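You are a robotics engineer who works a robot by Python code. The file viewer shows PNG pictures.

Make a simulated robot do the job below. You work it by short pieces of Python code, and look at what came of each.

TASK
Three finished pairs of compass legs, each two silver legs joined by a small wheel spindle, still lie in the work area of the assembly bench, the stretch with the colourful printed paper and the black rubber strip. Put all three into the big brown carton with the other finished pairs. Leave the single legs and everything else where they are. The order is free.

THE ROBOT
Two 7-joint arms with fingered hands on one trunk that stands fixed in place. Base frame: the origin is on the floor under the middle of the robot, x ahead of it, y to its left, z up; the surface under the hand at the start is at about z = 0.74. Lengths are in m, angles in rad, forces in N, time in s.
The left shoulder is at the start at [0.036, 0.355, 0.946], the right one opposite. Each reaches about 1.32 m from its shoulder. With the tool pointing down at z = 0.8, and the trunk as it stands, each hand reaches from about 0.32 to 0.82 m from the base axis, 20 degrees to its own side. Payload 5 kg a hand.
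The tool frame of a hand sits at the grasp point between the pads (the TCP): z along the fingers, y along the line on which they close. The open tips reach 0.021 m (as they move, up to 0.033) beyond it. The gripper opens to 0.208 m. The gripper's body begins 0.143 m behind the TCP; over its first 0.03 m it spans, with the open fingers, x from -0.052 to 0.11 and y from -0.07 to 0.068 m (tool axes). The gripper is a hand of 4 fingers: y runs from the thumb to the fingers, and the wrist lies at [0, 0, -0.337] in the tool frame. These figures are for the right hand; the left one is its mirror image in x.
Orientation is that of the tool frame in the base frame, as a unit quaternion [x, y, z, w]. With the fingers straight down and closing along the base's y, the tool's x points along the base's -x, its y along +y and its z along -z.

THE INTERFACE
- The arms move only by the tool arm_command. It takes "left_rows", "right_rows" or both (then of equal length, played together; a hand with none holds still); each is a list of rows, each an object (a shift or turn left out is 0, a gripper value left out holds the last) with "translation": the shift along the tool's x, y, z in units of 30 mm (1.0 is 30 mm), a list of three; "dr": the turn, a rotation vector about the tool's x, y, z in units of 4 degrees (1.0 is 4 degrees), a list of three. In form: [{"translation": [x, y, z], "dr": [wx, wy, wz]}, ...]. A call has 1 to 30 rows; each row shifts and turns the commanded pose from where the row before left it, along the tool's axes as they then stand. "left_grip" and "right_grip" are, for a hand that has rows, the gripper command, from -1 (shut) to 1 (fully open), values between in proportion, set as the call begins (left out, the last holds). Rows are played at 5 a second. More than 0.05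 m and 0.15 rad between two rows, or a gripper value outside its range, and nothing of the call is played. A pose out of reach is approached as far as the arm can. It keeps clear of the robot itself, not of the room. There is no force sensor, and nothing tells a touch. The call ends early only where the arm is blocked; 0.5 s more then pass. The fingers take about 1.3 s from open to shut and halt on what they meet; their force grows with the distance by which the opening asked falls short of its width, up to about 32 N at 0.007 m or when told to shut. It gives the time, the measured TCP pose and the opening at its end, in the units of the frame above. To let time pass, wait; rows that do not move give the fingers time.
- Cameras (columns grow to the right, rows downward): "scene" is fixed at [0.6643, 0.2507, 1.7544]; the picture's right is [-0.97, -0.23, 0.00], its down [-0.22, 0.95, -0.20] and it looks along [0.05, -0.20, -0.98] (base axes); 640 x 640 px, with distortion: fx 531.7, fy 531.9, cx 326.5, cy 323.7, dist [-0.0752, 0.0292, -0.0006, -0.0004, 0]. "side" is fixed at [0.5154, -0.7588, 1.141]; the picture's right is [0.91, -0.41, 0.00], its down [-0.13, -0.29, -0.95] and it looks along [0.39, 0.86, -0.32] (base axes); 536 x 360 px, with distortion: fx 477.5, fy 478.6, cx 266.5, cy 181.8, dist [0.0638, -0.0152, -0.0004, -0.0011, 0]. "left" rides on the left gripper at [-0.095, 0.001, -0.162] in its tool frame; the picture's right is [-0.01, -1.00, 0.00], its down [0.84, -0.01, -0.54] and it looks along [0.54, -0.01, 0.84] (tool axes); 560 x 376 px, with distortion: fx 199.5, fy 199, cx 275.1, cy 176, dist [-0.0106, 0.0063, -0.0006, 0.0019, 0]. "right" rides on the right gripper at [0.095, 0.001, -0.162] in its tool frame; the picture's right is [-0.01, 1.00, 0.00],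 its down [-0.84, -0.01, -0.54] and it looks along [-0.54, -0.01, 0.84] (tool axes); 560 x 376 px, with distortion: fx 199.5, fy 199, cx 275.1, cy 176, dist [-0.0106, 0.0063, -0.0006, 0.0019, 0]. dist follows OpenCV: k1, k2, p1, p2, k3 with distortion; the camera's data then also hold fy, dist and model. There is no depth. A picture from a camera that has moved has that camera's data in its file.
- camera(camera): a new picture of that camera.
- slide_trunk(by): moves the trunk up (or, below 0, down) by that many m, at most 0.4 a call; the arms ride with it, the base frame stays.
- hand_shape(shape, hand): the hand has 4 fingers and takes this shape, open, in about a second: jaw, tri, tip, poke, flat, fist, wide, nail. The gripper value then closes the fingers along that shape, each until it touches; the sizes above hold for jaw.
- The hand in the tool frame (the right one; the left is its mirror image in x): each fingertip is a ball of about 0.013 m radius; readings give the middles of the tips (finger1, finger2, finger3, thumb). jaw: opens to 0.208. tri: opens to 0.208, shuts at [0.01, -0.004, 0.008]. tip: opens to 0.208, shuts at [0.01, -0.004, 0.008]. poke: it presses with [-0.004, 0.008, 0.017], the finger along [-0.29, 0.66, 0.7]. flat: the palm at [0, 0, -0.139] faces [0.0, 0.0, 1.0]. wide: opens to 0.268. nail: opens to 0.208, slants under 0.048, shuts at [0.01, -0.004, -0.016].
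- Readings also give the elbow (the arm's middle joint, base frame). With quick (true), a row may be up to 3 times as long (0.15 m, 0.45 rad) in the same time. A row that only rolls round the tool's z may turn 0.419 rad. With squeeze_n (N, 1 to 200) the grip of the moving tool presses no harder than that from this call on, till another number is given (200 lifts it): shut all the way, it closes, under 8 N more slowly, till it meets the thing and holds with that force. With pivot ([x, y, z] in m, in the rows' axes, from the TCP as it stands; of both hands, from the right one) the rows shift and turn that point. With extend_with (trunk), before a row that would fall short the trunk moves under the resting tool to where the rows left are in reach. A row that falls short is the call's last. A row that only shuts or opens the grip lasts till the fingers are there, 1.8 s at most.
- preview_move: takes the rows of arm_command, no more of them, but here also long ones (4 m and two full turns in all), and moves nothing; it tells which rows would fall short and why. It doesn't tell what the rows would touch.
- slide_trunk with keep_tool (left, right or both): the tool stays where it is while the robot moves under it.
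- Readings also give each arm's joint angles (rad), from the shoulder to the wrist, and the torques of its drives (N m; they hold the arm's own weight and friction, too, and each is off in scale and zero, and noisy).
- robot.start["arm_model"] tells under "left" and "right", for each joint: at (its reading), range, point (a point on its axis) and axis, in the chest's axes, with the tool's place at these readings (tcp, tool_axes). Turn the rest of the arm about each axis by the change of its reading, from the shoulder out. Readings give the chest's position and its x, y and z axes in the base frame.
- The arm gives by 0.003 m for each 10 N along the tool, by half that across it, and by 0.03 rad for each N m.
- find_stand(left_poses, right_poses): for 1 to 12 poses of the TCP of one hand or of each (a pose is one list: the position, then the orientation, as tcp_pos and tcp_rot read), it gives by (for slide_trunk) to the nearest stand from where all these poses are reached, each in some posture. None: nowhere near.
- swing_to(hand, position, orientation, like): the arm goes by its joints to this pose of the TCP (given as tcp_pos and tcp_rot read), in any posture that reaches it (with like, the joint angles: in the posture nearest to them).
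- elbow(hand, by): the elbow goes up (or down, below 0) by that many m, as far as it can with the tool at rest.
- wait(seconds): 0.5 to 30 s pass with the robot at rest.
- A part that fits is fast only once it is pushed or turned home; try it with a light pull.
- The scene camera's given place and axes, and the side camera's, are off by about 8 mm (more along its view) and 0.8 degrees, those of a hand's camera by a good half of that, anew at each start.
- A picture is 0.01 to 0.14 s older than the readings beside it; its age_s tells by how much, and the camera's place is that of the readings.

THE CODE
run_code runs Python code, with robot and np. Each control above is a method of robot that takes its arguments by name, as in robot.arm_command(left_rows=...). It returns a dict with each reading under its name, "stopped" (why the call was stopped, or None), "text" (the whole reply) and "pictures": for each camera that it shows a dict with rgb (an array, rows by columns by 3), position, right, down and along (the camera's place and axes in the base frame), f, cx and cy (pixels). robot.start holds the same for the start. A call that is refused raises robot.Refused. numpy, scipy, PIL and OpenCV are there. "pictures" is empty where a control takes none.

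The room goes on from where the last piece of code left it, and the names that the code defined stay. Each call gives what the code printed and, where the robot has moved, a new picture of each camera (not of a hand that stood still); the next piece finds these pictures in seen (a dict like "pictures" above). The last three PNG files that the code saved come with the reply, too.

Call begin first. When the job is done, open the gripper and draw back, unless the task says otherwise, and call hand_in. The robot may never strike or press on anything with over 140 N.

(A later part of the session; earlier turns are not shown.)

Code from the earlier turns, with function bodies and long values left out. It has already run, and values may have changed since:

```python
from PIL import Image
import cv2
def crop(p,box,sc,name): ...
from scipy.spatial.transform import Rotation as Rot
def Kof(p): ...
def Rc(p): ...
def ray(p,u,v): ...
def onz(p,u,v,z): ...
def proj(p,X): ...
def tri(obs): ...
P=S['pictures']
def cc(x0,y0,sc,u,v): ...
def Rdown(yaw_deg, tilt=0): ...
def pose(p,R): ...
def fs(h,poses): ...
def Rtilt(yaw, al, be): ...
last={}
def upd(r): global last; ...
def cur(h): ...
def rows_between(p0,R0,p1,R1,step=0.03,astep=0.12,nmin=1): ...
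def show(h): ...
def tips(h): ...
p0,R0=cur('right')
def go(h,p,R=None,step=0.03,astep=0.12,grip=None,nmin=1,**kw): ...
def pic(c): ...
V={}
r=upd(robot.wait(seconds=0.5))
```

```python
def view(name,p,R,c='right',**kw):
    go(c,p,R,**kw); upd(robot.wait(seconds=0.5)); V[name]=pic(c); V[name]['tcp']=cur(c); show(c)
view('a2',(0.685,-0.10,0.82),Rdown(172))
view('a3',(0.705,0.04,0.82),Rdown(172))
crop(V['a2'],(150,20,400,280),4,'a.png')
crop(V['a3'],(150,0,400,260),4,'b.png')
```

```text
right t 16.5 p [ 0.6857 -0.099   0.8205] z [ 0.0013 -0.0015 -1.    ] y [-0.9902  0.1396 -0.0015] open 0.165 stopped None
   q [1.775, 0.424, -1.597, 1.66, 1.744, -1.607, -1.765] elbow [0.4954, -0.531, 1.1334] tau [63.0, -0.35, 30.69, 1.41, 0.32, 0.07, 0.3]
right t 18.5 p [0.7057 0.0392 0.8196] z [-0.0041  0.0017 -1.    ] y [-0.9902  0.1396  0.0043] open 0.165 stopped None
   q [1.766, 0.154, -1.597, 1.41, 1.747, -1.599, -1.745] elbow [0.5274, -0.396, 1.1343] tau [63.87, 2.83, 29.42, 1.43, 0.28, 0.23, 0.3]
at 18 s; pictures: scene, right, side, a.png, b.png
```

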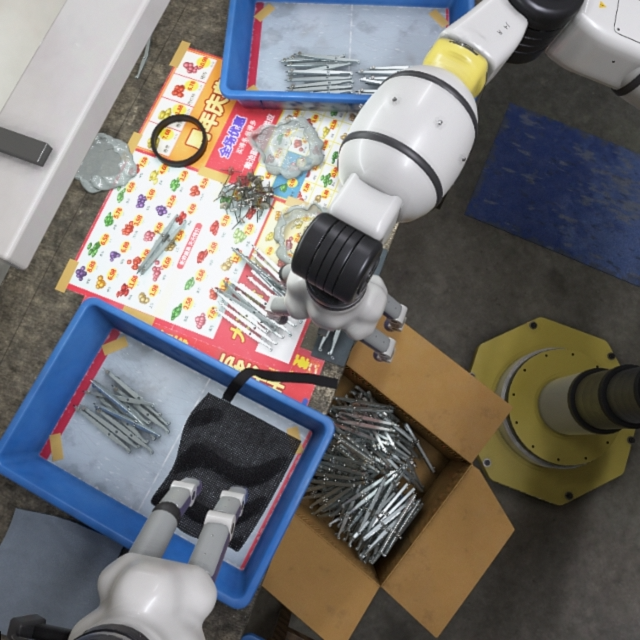

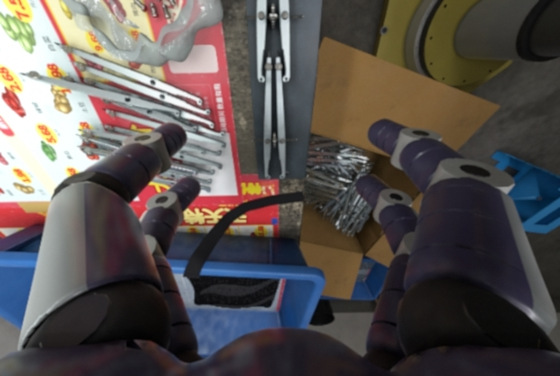

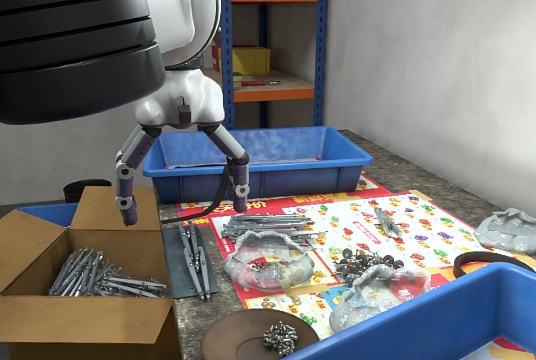

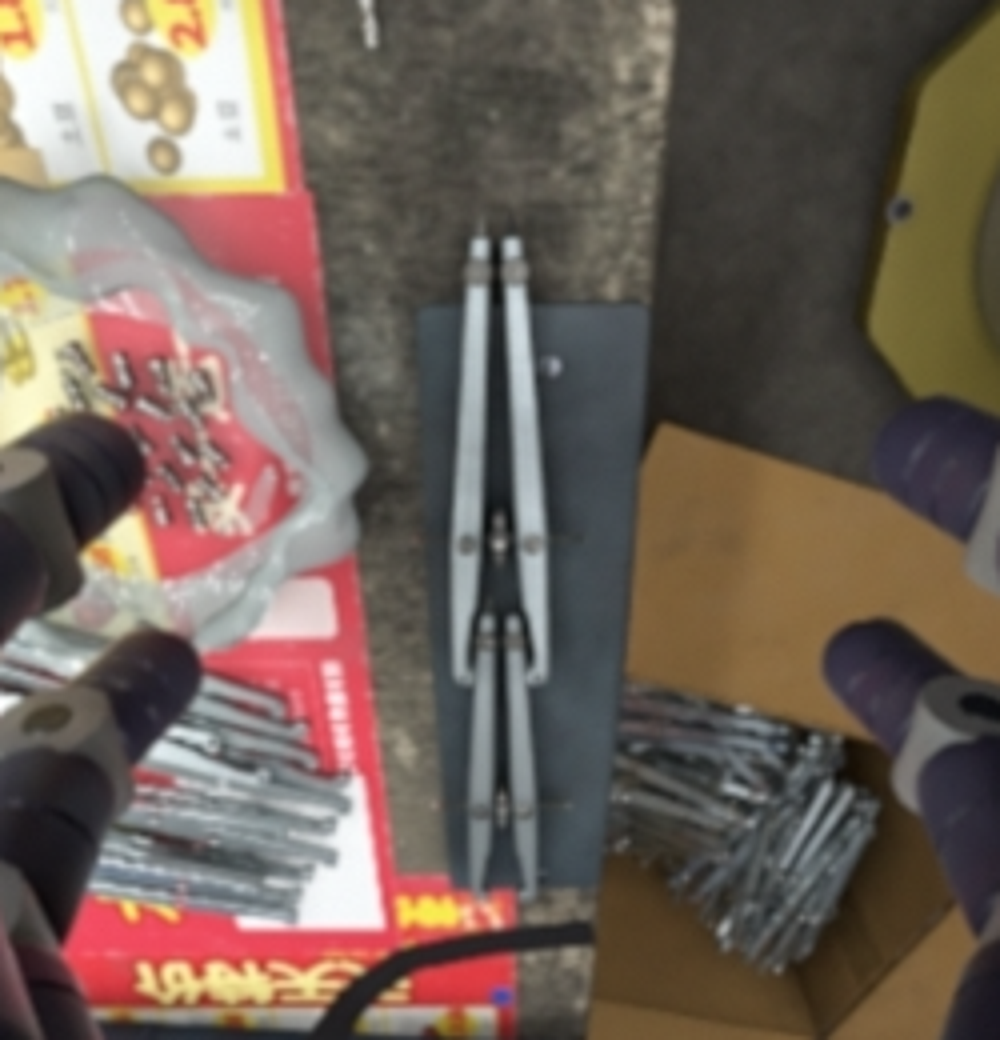

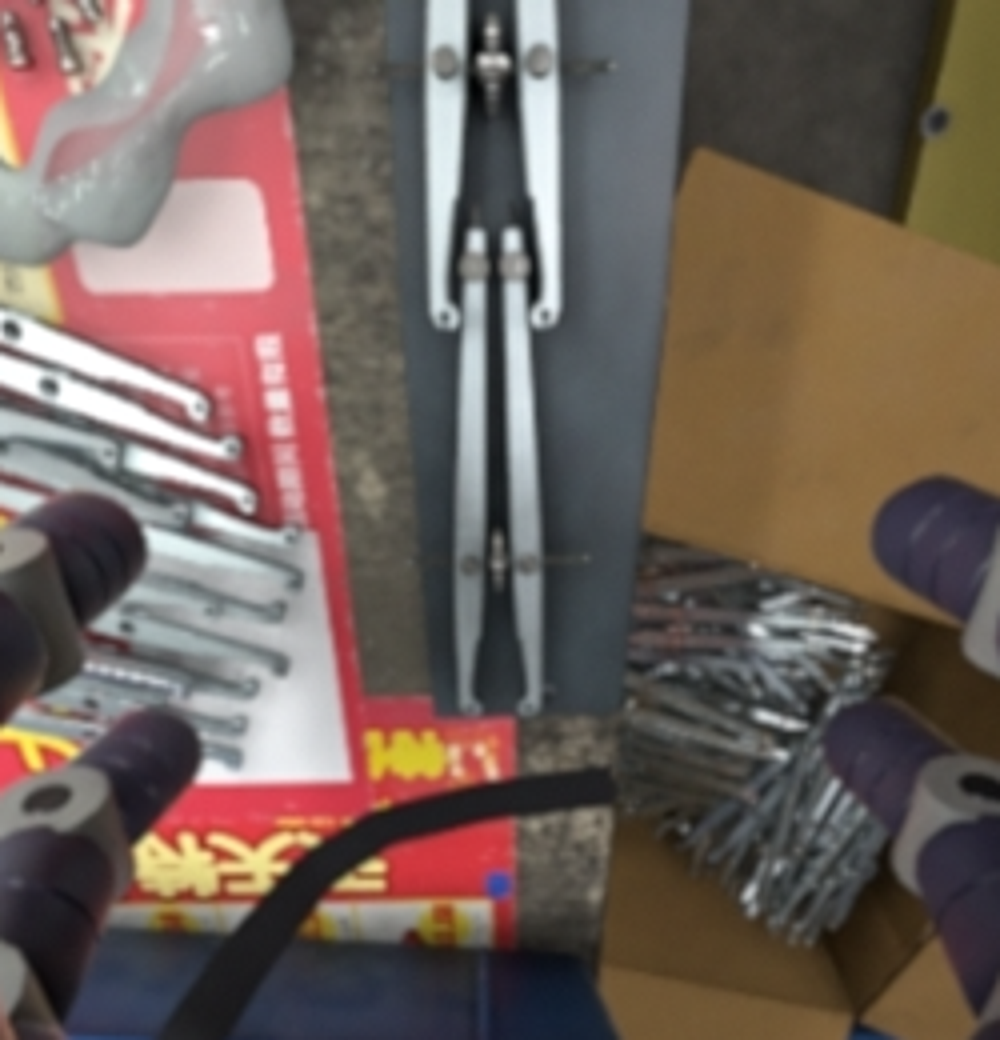

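```python
go('right',(0.695,-0.02,0.88),Rdown(172))
go('right',(0.695,-0.02,0.88),Rdown(82))
view('b0',(0.69,-0.02,0.86),Rdown(82))
go('right',(0.695,-0.02,0.88),Rdown(-8))
view('b1',(0.70,0.02,0.83),Rdown(-8))
view('b2',(0.685,-0.09,0.82),Rdown(-8))
crop(V['b1'],(150,20,400,280),4,'a.png')
crop(V['b2'],(150,0,400,260),4,'b.png')
crop(V['b0'],(130,0,430,260),3.5,'c.png')
```

```text
right t 23.8 p [ 0.6898 -0.019   0.8609] z [-0.0078  0.0026 -1.    ] y [0.1416 0.9899 0.0014] open 0.165 stopped None
   q [1.899, 0.264, -1.688, 1.518, 1.88, -1.553, -0.195] elbow [0.5062, -0.45, 1.1915] tau [63.61, 2.78, 29.19, -1.33, 0.57, 0.07, 0.22]
right t 28.5 p [0.6995 0.0217 0.8289] z [-0.0002 -0.0028 -1.    ] y [ 0.9915 -0.1298  0.0002] open 0.165 stopped None
   q [1.983, 0.159, -1.868, 1.452, 1.988, -1.405, 1.332] elbow [0.4993, -0.4025, 1.2297] tau [62.79, 6.94, 28.05, -5.51, 0.31, 0.33, 0.32]
right t 30.2 p [ 0.6851 -0.0902  0.8199] z [-0.0002 -0.0028 -1.    ] y [ 0.9902 -0.1396  0.0002] open 0.165 stopped None
   q [2.002, 0.368, -1.899, 1.649, 1.946, -1.386, 1.319] elbow [0.4763, -0.5059, 1.23] tau [61.08, 0.89, 28.16, -5.04, 0.53, 0.06, 0.46]
at 30 s; pictures: scene, right, side, a.png, b.png, c.png
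```

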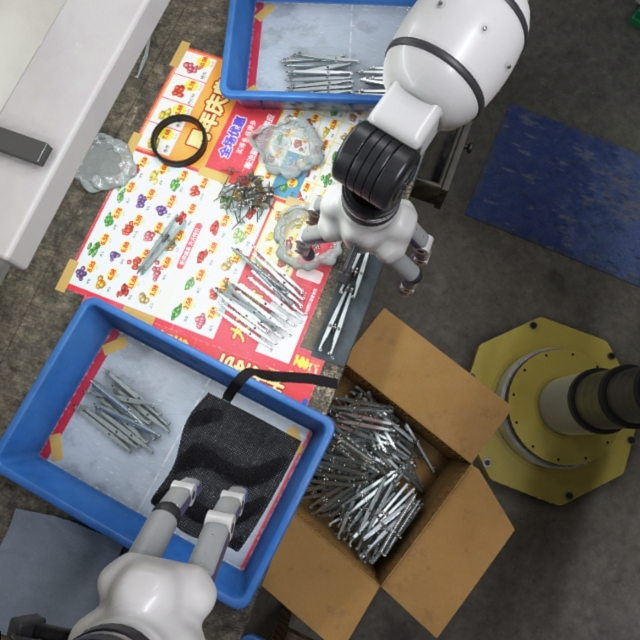

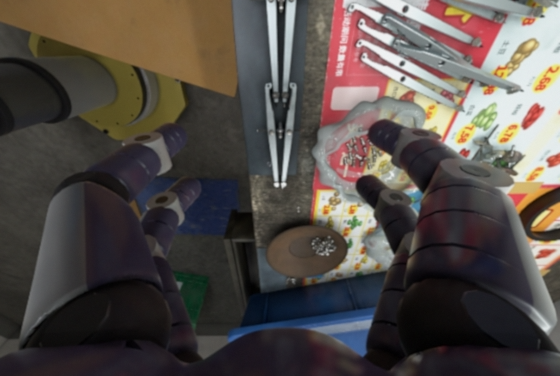

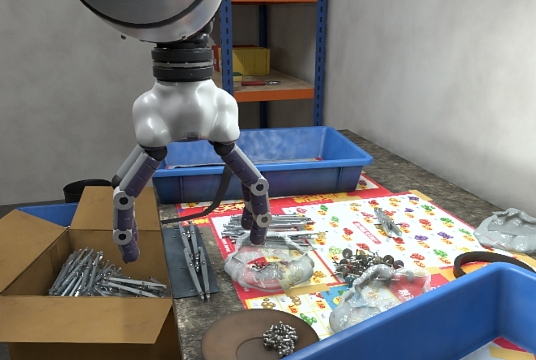

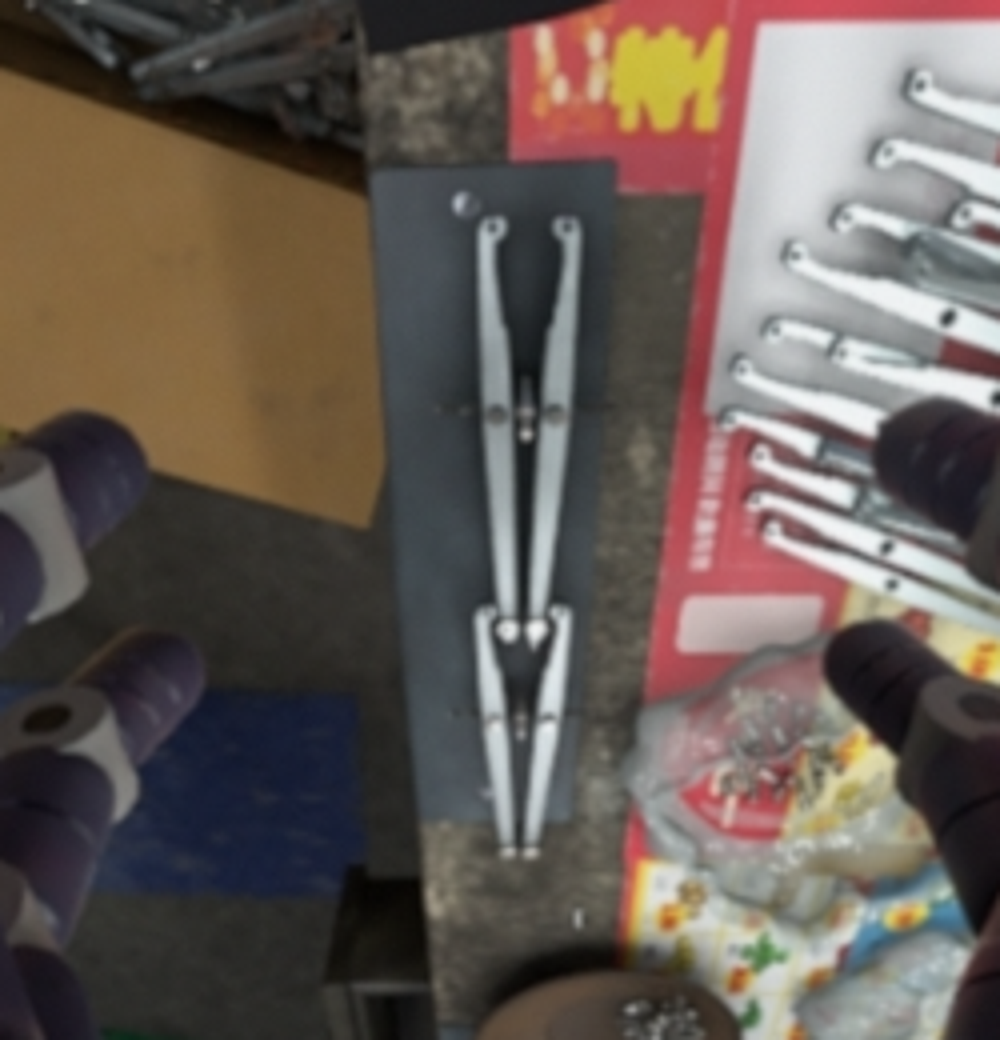

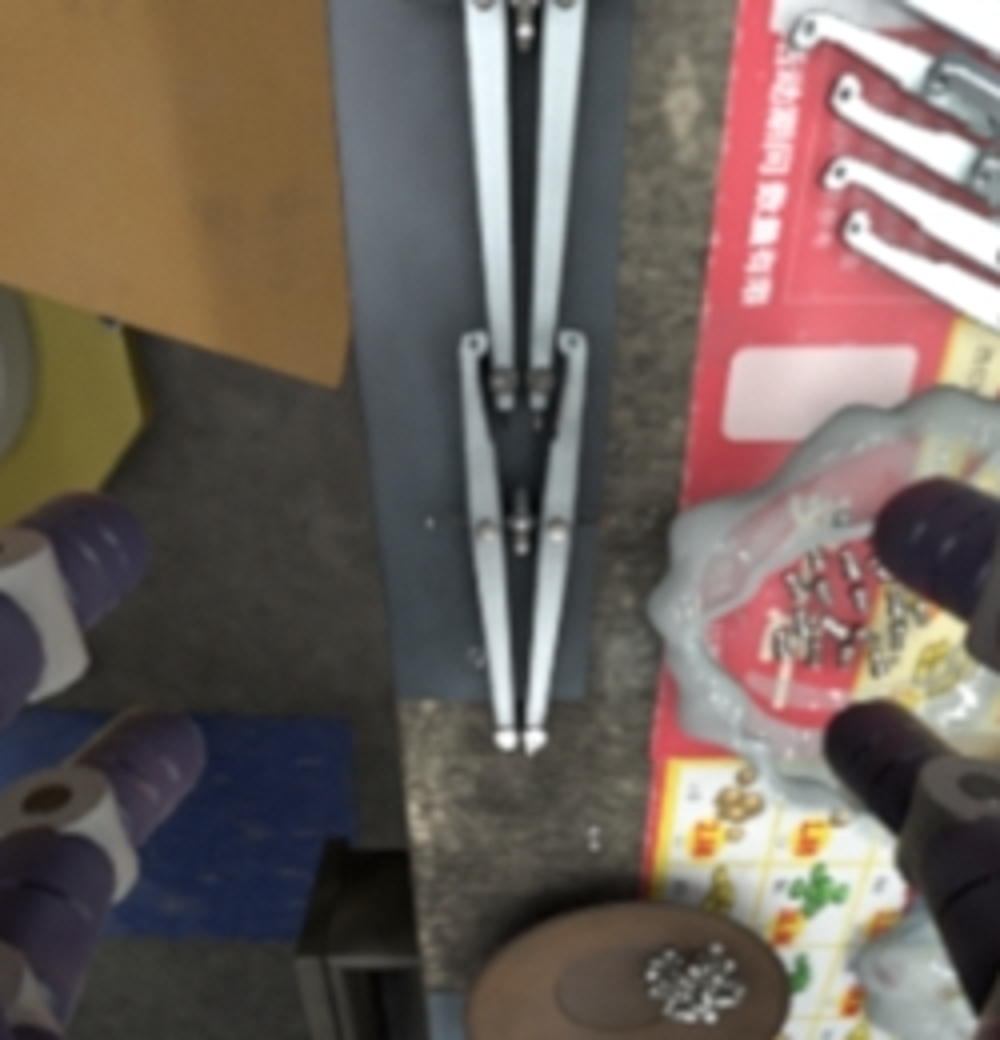

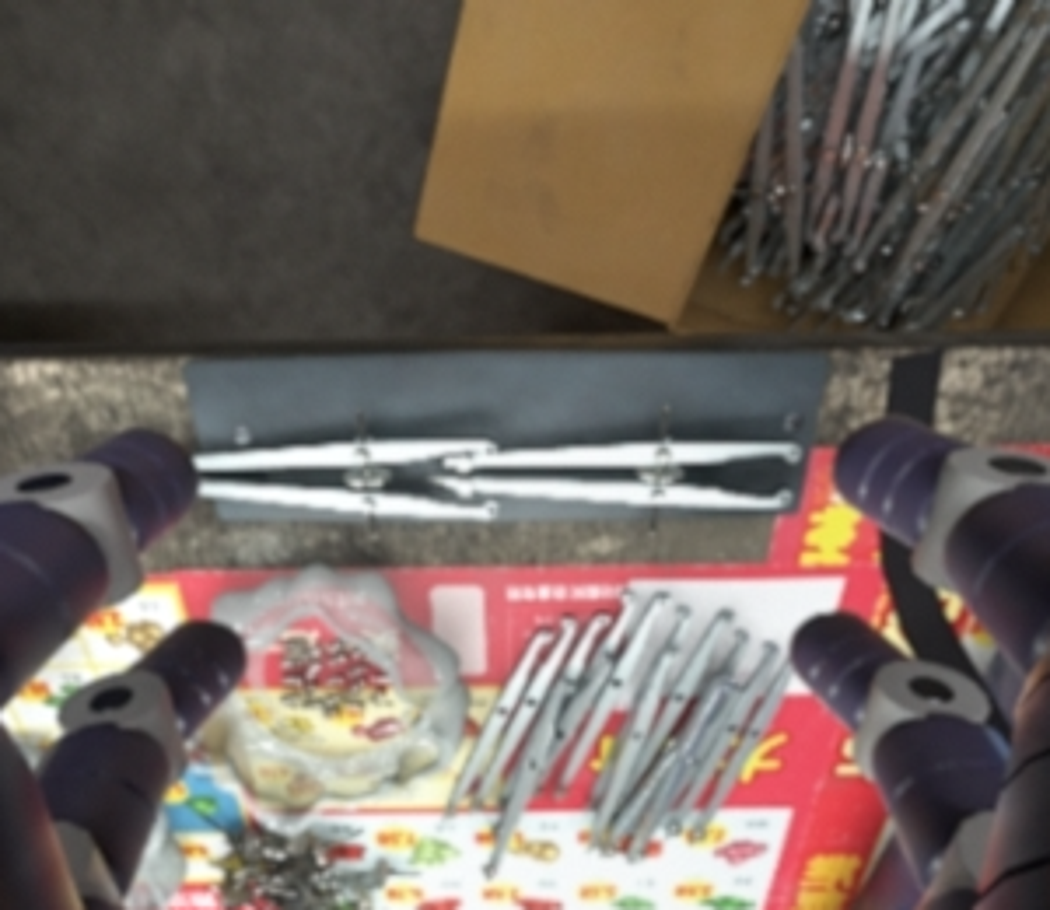

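```python
from scipy.optimize import least_squares
CR={'a1':(130,0,3.5),'a2':(150,20,4),'a3':(150,0,4),'b1':(150,20,4),'b2':(150,0,4),'b0':(130,0,3.5)}
O={
'A_riv_f':dict(a1=(485,428),a2=(467,544),a3=(445,63),b1=(548,718),b2=(556,531),b0=(369,505)),
'A_riv_n':dict(a1=(533,428),a2=(532,544),a3=(537,62),b1=(494,719),b2=(485,531)),
'A_head_f':dict(a3=(445,317),b2=(571,343),b1=(560,612),a2=(465,677),b0=(490,510)),
'A_head_n':dict(a3=(545,316),b2=(474,343),b1=(486,613),a2=(535,677),b0=(487,447)),
'B_riv_f':dict(a1=(496,648),a2=(480,808),a3=(470,564),b1=(554,412)),
'B_riv_n':dict(a1=(527,648),a2=(524,808),a3=(528,564),b1=(497,413)),
'B_head_f':dict(a3=(470,708),b1=(566,226),b0=(785,497)),
'B_head_n':dict(a3=(528,707),b1=(492,227),b0=(790,452)),
'A_tip_f':dict(a2=(478,272),b2=(535,740),a1=(495,222),b1=(531,852)),
'A_tip_n':dict(a2=(514,272),b2=(506,740),a1=(520,222),b1=(507,852)),
'B_tip_f':dict(a3=(474,265),b2=(540,383),b1=(537,630)),
'B_tip_n':dict(a3=(514,265),b2=(503,383),b1=(508,630)),
'm1':dict(a1=(453,252),a2=(418,308),b1=(574,821),b2=(585,698),b0=(217,520)),
'm2':dict(a1=(613,250),a2=(646,305),b1=(423,821),b2=(397,699),b0=(186,362)),
'm3':dict(a3=(436,716),b1=(615,159)),
'm4':dict(a3=(617,713),b1=(372,170),b0=(829,368)),
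'p1':dict(a3=(362,697),b1=(703,195),b0=(767,562),a2=(396,877)),
'p2':dict(a3=(351,780),b1=(757,21),a2=(386,929),a1=(421,759),b0=(845,577)),
'p3':dict(a1=(360,165),a2=(283,190),b1=(635,860),b2=(668,760),b0=(181,585)),
'leg1':dict(a3=(198,407),b2=(856,227),b1=(773,531)),
'leg2':dict(a3=(231,447),b2=(838,174),b1=(758,500)),
'leg5':dict(a3=(290,537),b2=(808,28),b1=(729,418)),
'bagtip':dict(a2=(367,465),b2=(648,607),a1=(415,365),b1=(624,772),b0=(322,565)),
}
def corr(p,x):
    q=dict(p); R=Rc(p); q['position']=np.array(p['position'])+R@x[:3]
    R2=R@Rot.from_rotvec(x[3:6]).as_matrix(); q['right'],q['down'],q['along']=R2.T; return q
names=list(O)
X0=np.array([tri([(V[v],*cc(*CR[v],*uv)) for v,uv in O[n].items()])[0] for n in names])
def res(x):
    C={v:corr(V[v],x[:6]) for v in CR}; X=x[6:].reshape(-1,3); out=[]
    for i,n in enumerate(names):
        for v,uv in O[n].items(): out+=list(proj(C[v],X[i])[0]-np.array(cc(*CR[v],*uv)))
    return np.r_[np.array(out)/0.4,x[:3]/0.004,x[3:6]/0.007]
s=least_squares(res,np.r_[np.zeros(6),X0.ravel()],loss='soft_l1')
HE=s.x[:6]; print(HE, 'rms px',np.sqrt(np.mean(s.fun[:-6]**2))*0.4)
print('sd',np.sqrt(np.diag(np.linalg.inv(s.jac.T@s.jac)))[:9])
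PT=dict(zip(names,s.x[6:].reshape(-1,3)))
for i,n in enumerate(names): print(n,PT[n],X0[i])
```

```text
[-0.0022 -0.0015 -0.0011 -0.0076  0.0018  0.0018] rms px 0.4291284216438789
sd [0.0006 0.0023 0.0036 0.002  0.002  0.0018 0.0003 0.0003 0.0043]
A_riv_f [ 0.7001 -0.0818  0.7548] [ 0.6999 -0.0816  0.7536]
A_riv_n [ 0.6794 -0.0787  0.755 ] [ 0.6791 -0.0788  0.754 ]
A_head_f [ 0.7096 -0.0316  0.7578] [ 0.7096 -0.0315  0.7569]
A_head_n [ 0.6846 -0.0278  0.7577] [ 0.6844 -0.0279  0.7566]
B_riv_f [0.7154 0.0373 0.7543] [0.7145 0.0373 0.7527]
B_riv_n [0.6982 0.0398 0.7548] [0.6974 0.0397 0.7531]
B_head_f [0.724  0.0875 0.7566] [0.7237 0.088  0.756 ]
B_head_n [0.7046 0.09   0.7556] [0.7045 0.0901 0.7558]
A_tip_f [ 0.683  -0.1602  0.751 ] [ 0.6832 -0.1602  0.7491]
A_tip_n [ 0.6732 -0.1586  0.751 ] [ 0.6732 -0.1587  0.7492]
B_tip_f [ 0.7007 -0.0412  0.753 ] [ 0.7013 -0.0412  0.7525]
B_tip_n [ 0.6907 -0.0397  0.7531] [ 0.6913 -0.0396  0.7527]
m1 [ 0.702  -0.152   0.7421] [ 0.7026 -0.1521  0.7401]
m2 [ 0.6369 -0.1423  0.7405] [ 0.6368 -0.1422  0.7392]
m3 [0.7397 0.0999 0.7405] [0.7397 0.0999 0.7397]
m4 [0.6748 0.1069 0.7434] [0.6751 0.1065 0.7443]
p1 [0.7635 0.0876 0.7404] [0.763  0.0881 0.7387]
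p2 [0.7774 0.1248 0.7396] [0.7767 0.125  0.7379]
p3 [ 0.7317 -0.1866  0.7386] [ 0.7319 -0.1863  0.7362]
leg1 [ 0.7851 -0.0178  0.7455] [ 0.7856 -0.0178  0.7448]
leg2 [ 0.7797 -0.0055  0.7454] [ 0.7802 -0.0055  0.7448]
leg5 [0.7707 0.0241 0.7453] [0.771  0.024  0.7448]
bagtip [ 0.7252 -0.1125  0.7542] [ 0.7258 -0.1119  0.7525]
at 30 s; pictures: none, as the robot has not moved
```

```python
go('right',(0.66,-0.05,0.90),Rdown(-8))
r=upd(robot.hand_shape(shape='jaw',hand='right'))
view('c1',(0.52,0.20,0.90),Rdown(20))
view('c2',(0.52,0.16,0.90),Rdown(140))
Image.fromarray(V['c1']['rgb']).resize((1120,752),Image.BICUBIC).save('a.png')
Image.fromarray(V['c2']['rgb']).resize((1120,752),Image.BICUBIC).save('b.png')
crop(P['scene'],(250,300,530,640),3,'c.png')
```

```text
right t 35.4 p [0.5201 0.2    0.9021] z [ 0.0035  0.0049 -1.    ] y [0.9409 0.3386 0.0049] open 0.2061 stopped None
   q [2.063, -0.094, -1.677, 1.503, 2.053, -1.457, 1.201] elbow [0.4768, -0.2686, 1.2718] tau [50.81, 13.62, 26.31, -6.8, 0.45, 0.41, 0.35]
right t 39.9 p [0.5199 0.1605 0.8986] z [-0.0036 -0.0017 -1.    ] y [-0.7684  0.64    0.0017] open 0.2061 stopped None
   q [1.876, -0.019, -1.485, 1.585, 1.862, -1.646, -0.82] elbow [0.5093, -0.3089, 1.1913] tau [53.31, 5.5, 28.6, -0.54, 0.14, -0.25, 0.33]
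at 40 s; pictures: scene, right, side, a.png, b.png, c.png
```

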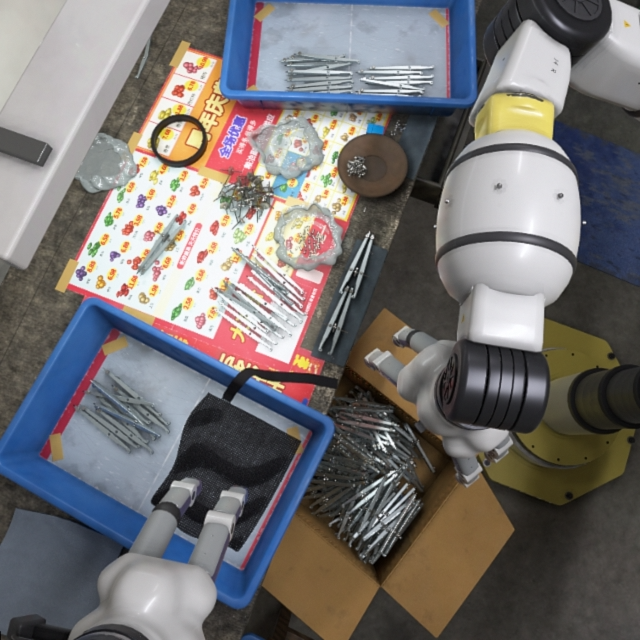

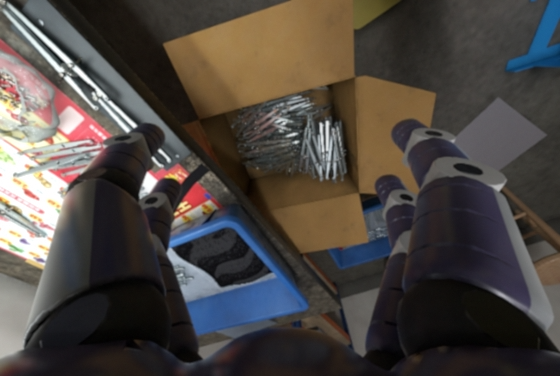

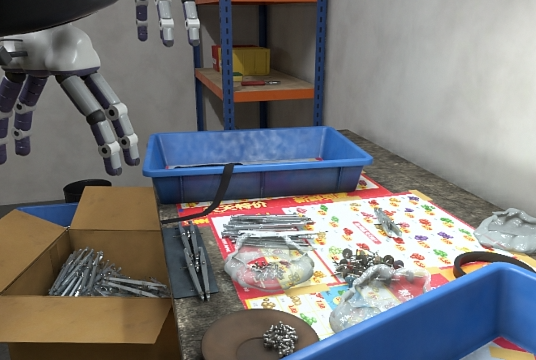

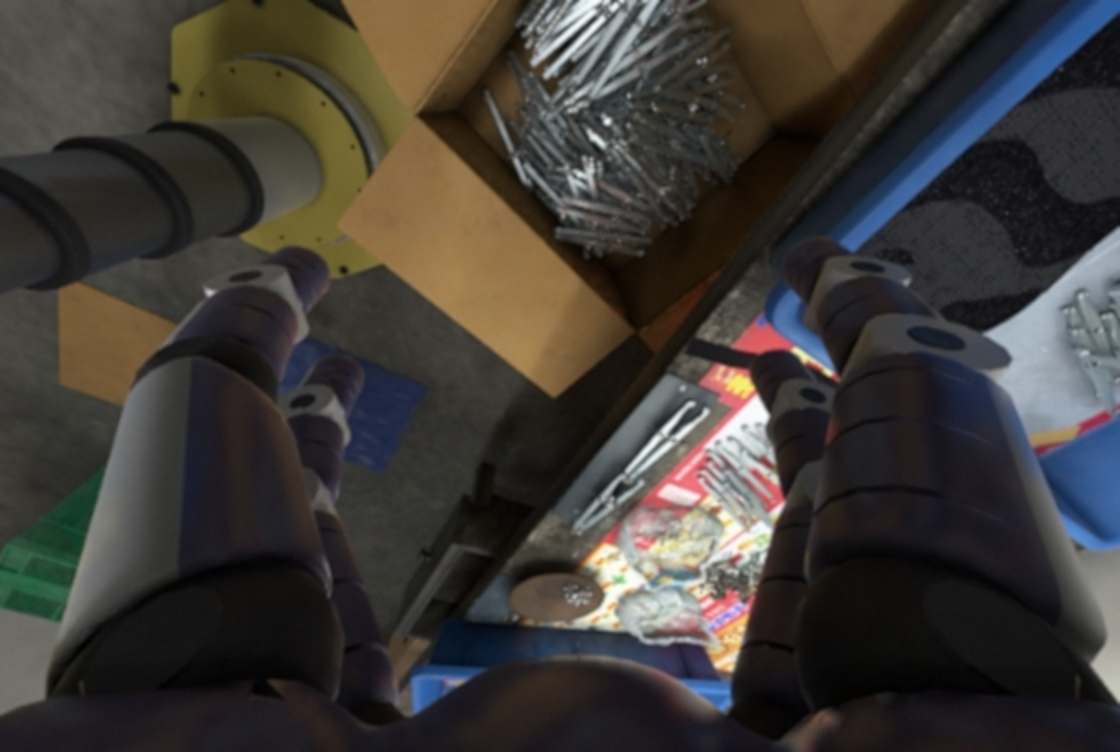

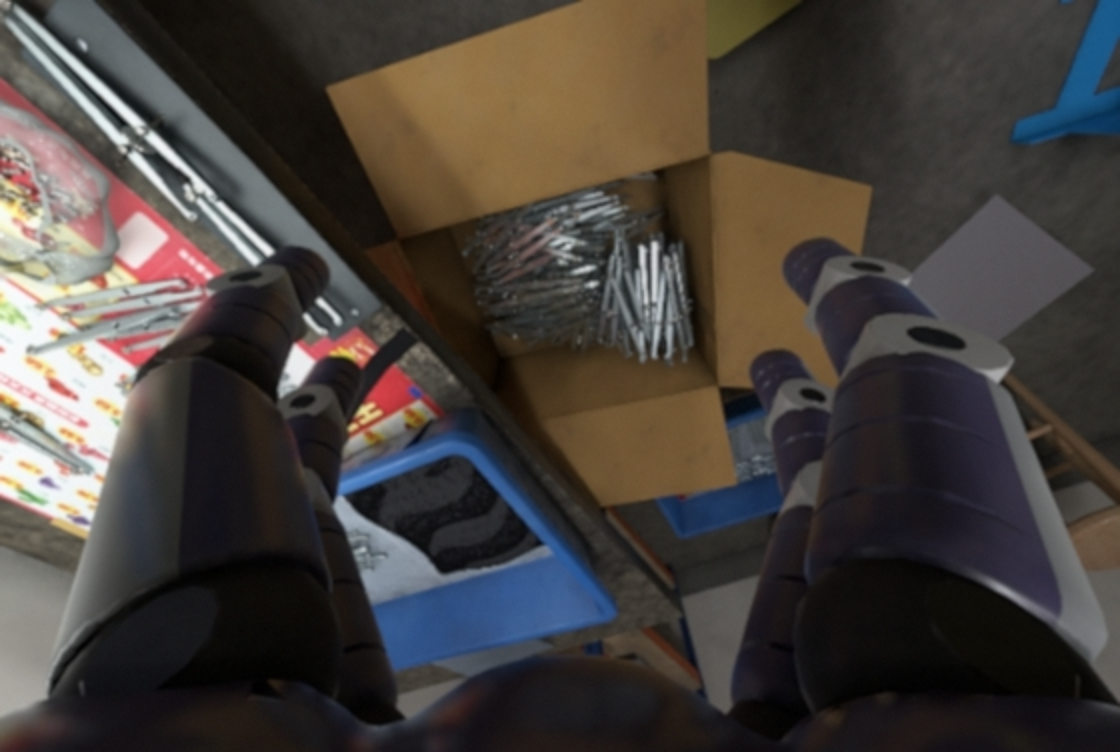

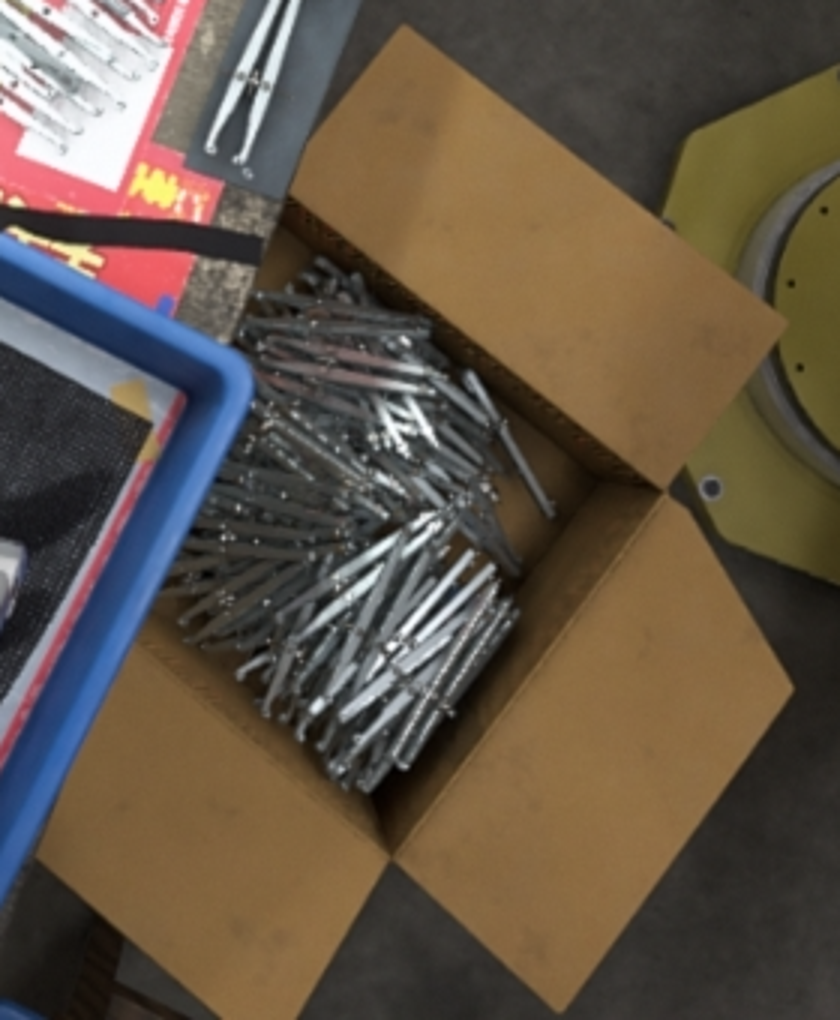

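```python
C={k:corr(v,HE) for k,v in V.items()}
CR['c1']=(0,0,2);CR['c2']=(0,0,2)
def T(**kw): return tri([(C[v],*cc(*CR[v],*uv)) for v,uv in kw.items()])
K1=T(c1=(636,331),c2=(399,238),b0=(672,328)); K2=T(c1=(417,114),c2=(709,154)); F1=T(c1=(556,397),c2=(327,88),b0=(415,235),a3=(697,148),b1=(372,526))
print(K1,K2,F1,sep='\n')
# calibrate scene camera
sp=[(PT['A_riv_f'],cc(200,190,4.5,680,358)),(PT['A_riv_n'],cc(200,190,4.5,726,373)),(PT['B_riv_f'],cc(200,190,4.5,586,610)),(PT['B_riv_n'],cc(200,190,4.5,623,623)),
(PT['m1'],cc(200,190,4.5,705,222)),(PT['m2'],cc(200,190,4.5,843,268)),(PT['m3'],cc(200,190,4.5,500,745)),(PT['m4'],cc(200,190,4.5,650,795)),(PT['p2'],cc(200,190,4.5,400,780)),(PT['p3'],cc(200,190,4.5,660,140)),
(K2[0],cc(250,300,3,665,490)),(F1[0],cc(250,300,3,405,25))]
def rs(x):
    c=corr(P['scene'],x); return np.r_[np.concatenate([proj(c,X)[0]-uv for X,uv in sp])/0.5,x[:3]/0.008,x[3:]/0.014]
s=least_squares(rs,np.zeros(6),loss='soft_l1'); SC=s.x; print(SC,s.fun*0.5)
C['sc']=corr(P['scene'],SC); CR['sc']=(250,300,3)
print('K3',T(c2=(718,386),sc=(391,858)))
print('K2',T(c1=(417,114),c2=(709,154),sc=(665,490)))
print('F2',T(c1=(339,227),sc=(786,322)))
print('F3',T(c2=(871,187),sc=(795,688)))
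print('floor corner',T(c1=(460,110),sc=(598,480)))
print('leg end',T(c1=(487,92),sc=(552,513)),T(c1=(522,180),sc=(470,375)))
print('tray corner',T(c2=(468,425),sc=(245,365)))
crop(V['c1'],(220,0,400,150),6,'a.png')
crop(V['c2'],(210,70,370,200),6,'b.png')
```

```text
(array([0.6833, 0.0752, 0.5948]), [np.float64(0.0007580125865125847), np.float64(0.0013359259886817146), np.float64(0.0006391020670697403)])
(array([0.3636, 0.2332, 0.597 ]), [np.float64(0.000877684060394087), np.float64(0.0008776840603939912)])
(array([ 0.6146, -0.0589,  0.6067]), [np.float64(0.0013876544394813399), np.float64(0.0015849707135751658), np.float64(0.0009875542122174661), np.float64(0.0012337490725558599), np.float64(0.001495586153910923)])
[-0.0005 -0.0051 -0.0017  0.0084 -0.0078  0.0091] [-0.0617 -0.0703 -0.3433  0.2223  0.1501 -0.0124  0.3929  0.1509  0.439
 -0.3446  0.3162  0.7301 -0.0114 -0.2477 -1.223  -0.8153  0.3551  0.2732
 -0.3586  0.0602  0.1832  0.3921 -0.9265 -0.6415 -0.0317 -0.3216 -0.1069
  0.3017 -0.2774  0.3256]
K3 (array([0.5037, 0.5151, 0.5998]), [np.float64(0.0012166128086697613), np.float64(0.0012166128086697418)])
K2 (array([0.3639, 0.2329, 0.5974]), [np.float64(0.0007651556417053903), np.float64(0.0010741246092865588), np.float64(0.0005903042989585561)])
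F2 (array([0.3041, 0.0993, 0.6169]), [np.float64(0.00014422212030784586), np.float64(0.0001442221203078003)])
F3 (array([0.2717, 0.3415, 0.6561]), [np.float64(0.0005738084522356728), np.float64(0.0005738084522356447)])
floor corner (array([0.3724, 0.2343, 0.4122]), [np.float64(0.0008202554289205383), np.float64(0.0008202554289203873)])
leg end (array([0.4039, 0.2677, 0.4124]), [np.float64(0.00026716419216112416), np.float64(0.00026716419216135656)]) (array([0.4831, 0.1681, 0.362 ]), [np.float64(0.0023557154223434523), np.float64(0.0023557154223435633)])
tray corner (array([0.6709, 0.2197, 0.8033]), [np.float64(0.003465089811043592), np.float64(0.003465089811043636)])
at 40 s; pictures: a.png, b.png
```

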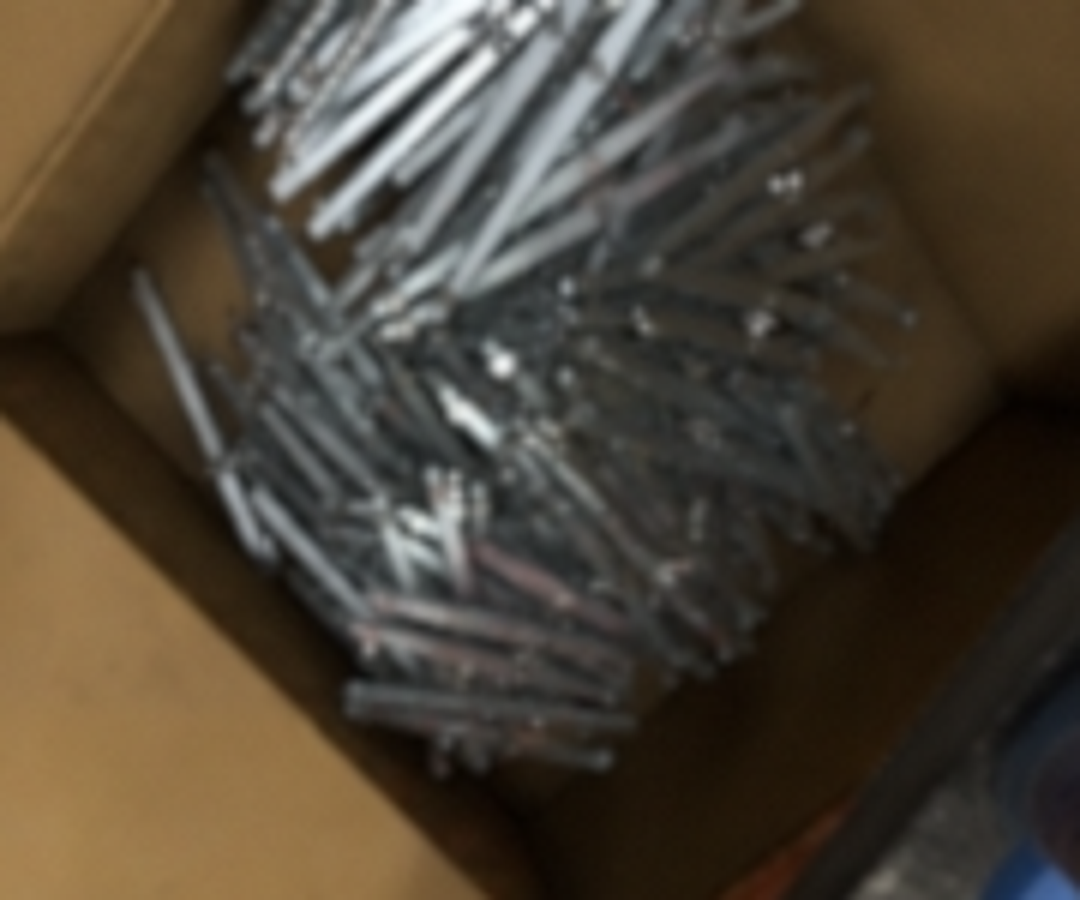

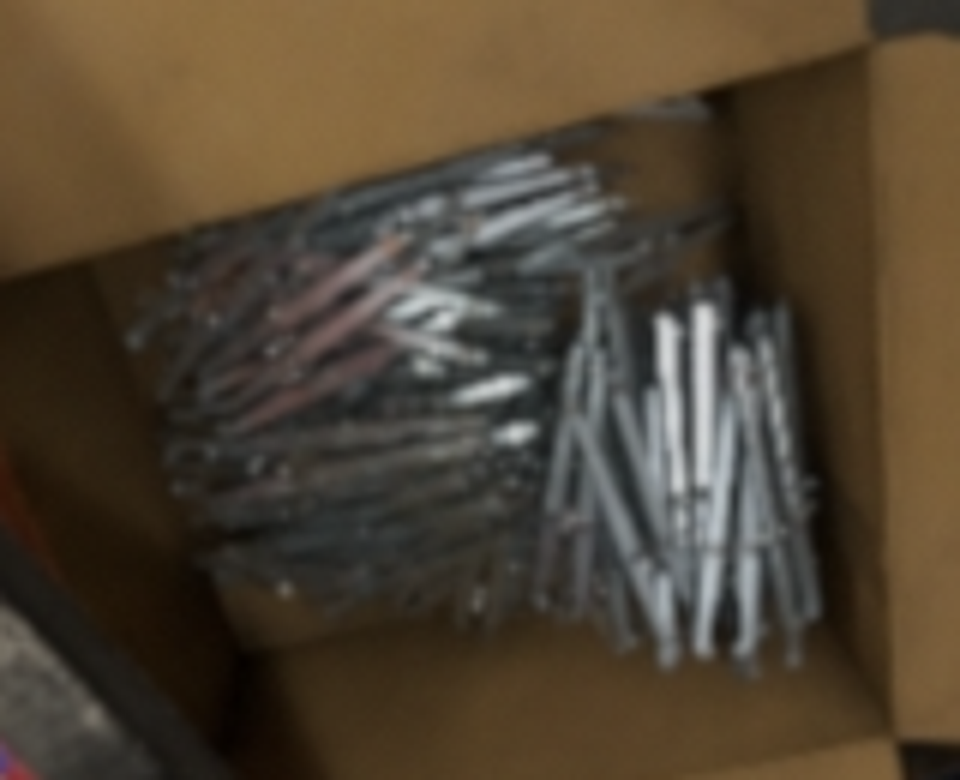

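```python
print([onz(C['sc'],*uv,0.805) for uv in [(333,425),(247,603)]],[onz(C['sc'],*uv,0.74) for uv in [(345,368),(328,410),(410,195)]])
go('right',(0.52,0.28,0.86),Rdown(82))
view('d1',(0.52,0.26,0.73),Rdown(82))
view('d2',(0.525,0.30,0.73),Rdown(82))
view('d3',(0.53,0.34,0.73),Rdown(82))
go('right',(0.52,0.28,0.86),Rdown(82))
for k in ('d1','d2','d3'): C[k]=corr(V[k],HE)
from scipy.ndimage import uniform_filter
def ortho(c,xs,ys,z):
    X,Y=np.meshgrid(xs,ys); uv=proj(c,np.c_[X.ravel(),Y.ravel(),np.full(X.size,z)]).astype(np.float32)
    return cv2.remap(c['rgb'],uv[:,0].reshape(X.shape),uv[:,1].reshape(X.shape),cv2.INTER_CUBIC)
xs=np.arange(0.40,0.70,0.002);ys=np.arange(0.16,0.46,0.002);zs=np.arange(0.38,0.60,0.005)
sc=[]
for z in zs:
    ims=[np.sqrt(ortho(C[k],xs,ys,z).astype(float).mean(2)) for k in ('d1','d2','d3')]
    def ncc(a,b,w=17):
        ma,mb=uniform_filter(a,w),uniform_filter(b,w)
        return (uniform_filter(a*b,w)-ma*mb)/np.sqrt((uniform_filter(a*a,w)-ma**2+1e-3)*(uniform_filter(b*b,w)-mb**2+1e-3))
    sc.append((ncc(ims[0],ims[1])+ncc(ims[1],ims[2])+ncc(ims[0],ims[2]))/3)
sc=np.array(sc);H=zs[sc.argmax(0)];Q=sc.max(0)
print('x   ',' '.join('%5.2f'%x for x in xs[5::10]))
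for j in range(5,len(ys),10): print('%.2f'%ys[j],' '.join(('%5.3f'%H[j,i] if Q[j,i]>0.6 else '  -  ') for i in range(5,len(xs),10)))
Image.fromarray(V['d2']['rgb']).resize((1120,752),Image.BICUBIC).save('a.png')
```

```text
[array([0.6686, 0.2225, 0.805 ]), array([0.7452, 0.5437, 0.805 ])] [array([0.6696, 0.1103, 0.74  ]), array([0.6841, 0.1956, 0.74  ]), array([ 0.6137, -0.2712,  0.74  ])]
right t 44.4 p [0.521  0.2614 0.7281] z [ 0.0023  0.0038 -1.    ] y [0.1396 0.9902 0.0041] open 0.2061 stopped None
   q [1.78, -0.223, -1.723, 1.424, 1.785, -1.407, 0.185] elbow [0.5047, -0.2088, 1.1329] tau [53.97, 5.66, 29.58, 0.28, 0.33, 0.39, 0.4]
right t 45.7 p [0.5232 0.2815 0.7303] z [ 0.0023  0.0038 -1.    ] y [0.1396 0.9902 0.0041] open 0.2061 stopped None
   q [1.78, -0.267, -1.724, 1.363, 1.794, -1.408, 0.168] elbow [0.4995, -0.1872, 1.1338] tau [53.71, 8.01, 29.3, -1.02, 0.81, 0.05, 0.39]
right t 46.4 p [0.5232 0.2814 0.7303] z [ 0.0023  0.0038 -1.    ] y [0.1396 0.9902 0.0041] open 0.2061 stopped None
   q [1.78, -0.267, -1.724, 1.363, 1.794, -1.41, 0.168] elbow [0.4995, -0.1872, 1.1338] tau [53.63, 5.06, 27.75, -0.4, 0.24, 0.01, 0.11]
x     0.41  0.43  0.45  0.47  0.49  0.51  0.53  0.55  0.57  0.59  0.61  0.63  0.65  0.67  0.69
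0.17 0.595 0.380 0.410 0.450 0.595 0.460 0.560 0.550 0.580 0.570 0.565 0.530 0.595 0.585 0.565
0.19 0.595 0.595 0.445 0.450 0.470 0.490 0.490 0.495 0.555 0.535 0.550 0.545 0.595 0.575 0.595
0.21 0.415 0.440 0.450 0.455 0.470 0.480 0.505 0.565 0.550 0.540 0.540 0.560 0.595 0.570 0.590
0.23 0.430 0.445 0.450 0.450 0.465 0.470 0.460 0.565 0.555 0.540 0.515 0.585 0.560 0.595 0.580
0.25 0.435 0.440 0.460 0.470 0.470 0.480 0.485 0.550 0.545 0.560 0.555 0.555 0.595 0.595 0.570
0.27 0.430 0.435 0.475 0.475 0.480 0.485 0.560 0.550 0.575 0.575 0.550 0.555 0.560 0.595 0.565
0.29 0.405 0.460 0.470 0.490 0.490 0.520 0.530 0.560 0.555 0.565 0.550 0.540 0.595 0.570 0.545
0.31 0.415 0.440 0.480 0.505 0.490 0.525 0.530 0.530 0.440 0.380 0.530 0.520 0.590 0.565 0.545
0.33 0.385 0.435 0.485 0.515 0.510 0.520 0.530 0.535 0.490 0.410 0.530 0.495 0.590 0.560 0.545
0.35 0.595 0.500 0.535 0.535 0.525 0.520 0.530 0.535 0.520 0.520 0.505 0.490 0.595 0.590 0.595
0.37 0.595 0.545 0.515 0.530 0.535 0.530 0.530 0.520 0.520 0.445 0.380 0.595 0.575 0.555 0.595
0.39 0.560 0.595 0.485 0.520 0.545 0.545 0.545 0.560 0.545 0.470 0.595 0.565 0.540 0.520 0.500
0.41 0.485 0.595 0.490 0.495 0.550 0.555 0.555 0.565 0.555 0.515 0.555 0.550 0.525 0.500 0.520
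0.43 0.415 0.560 0.595 0.550 0.550 0.555 0.565 0.565 0.555 0.530 0.470 0.500 0.480 0.475 0.455
0.45 0.595 0.490 0.595 0.595 0.530 0.545 0.545 0.560 0.550 0.535 0.485 0.420 0.445 0.430 0.420
at 48 s; pictures: scene, right, side, a.png
```

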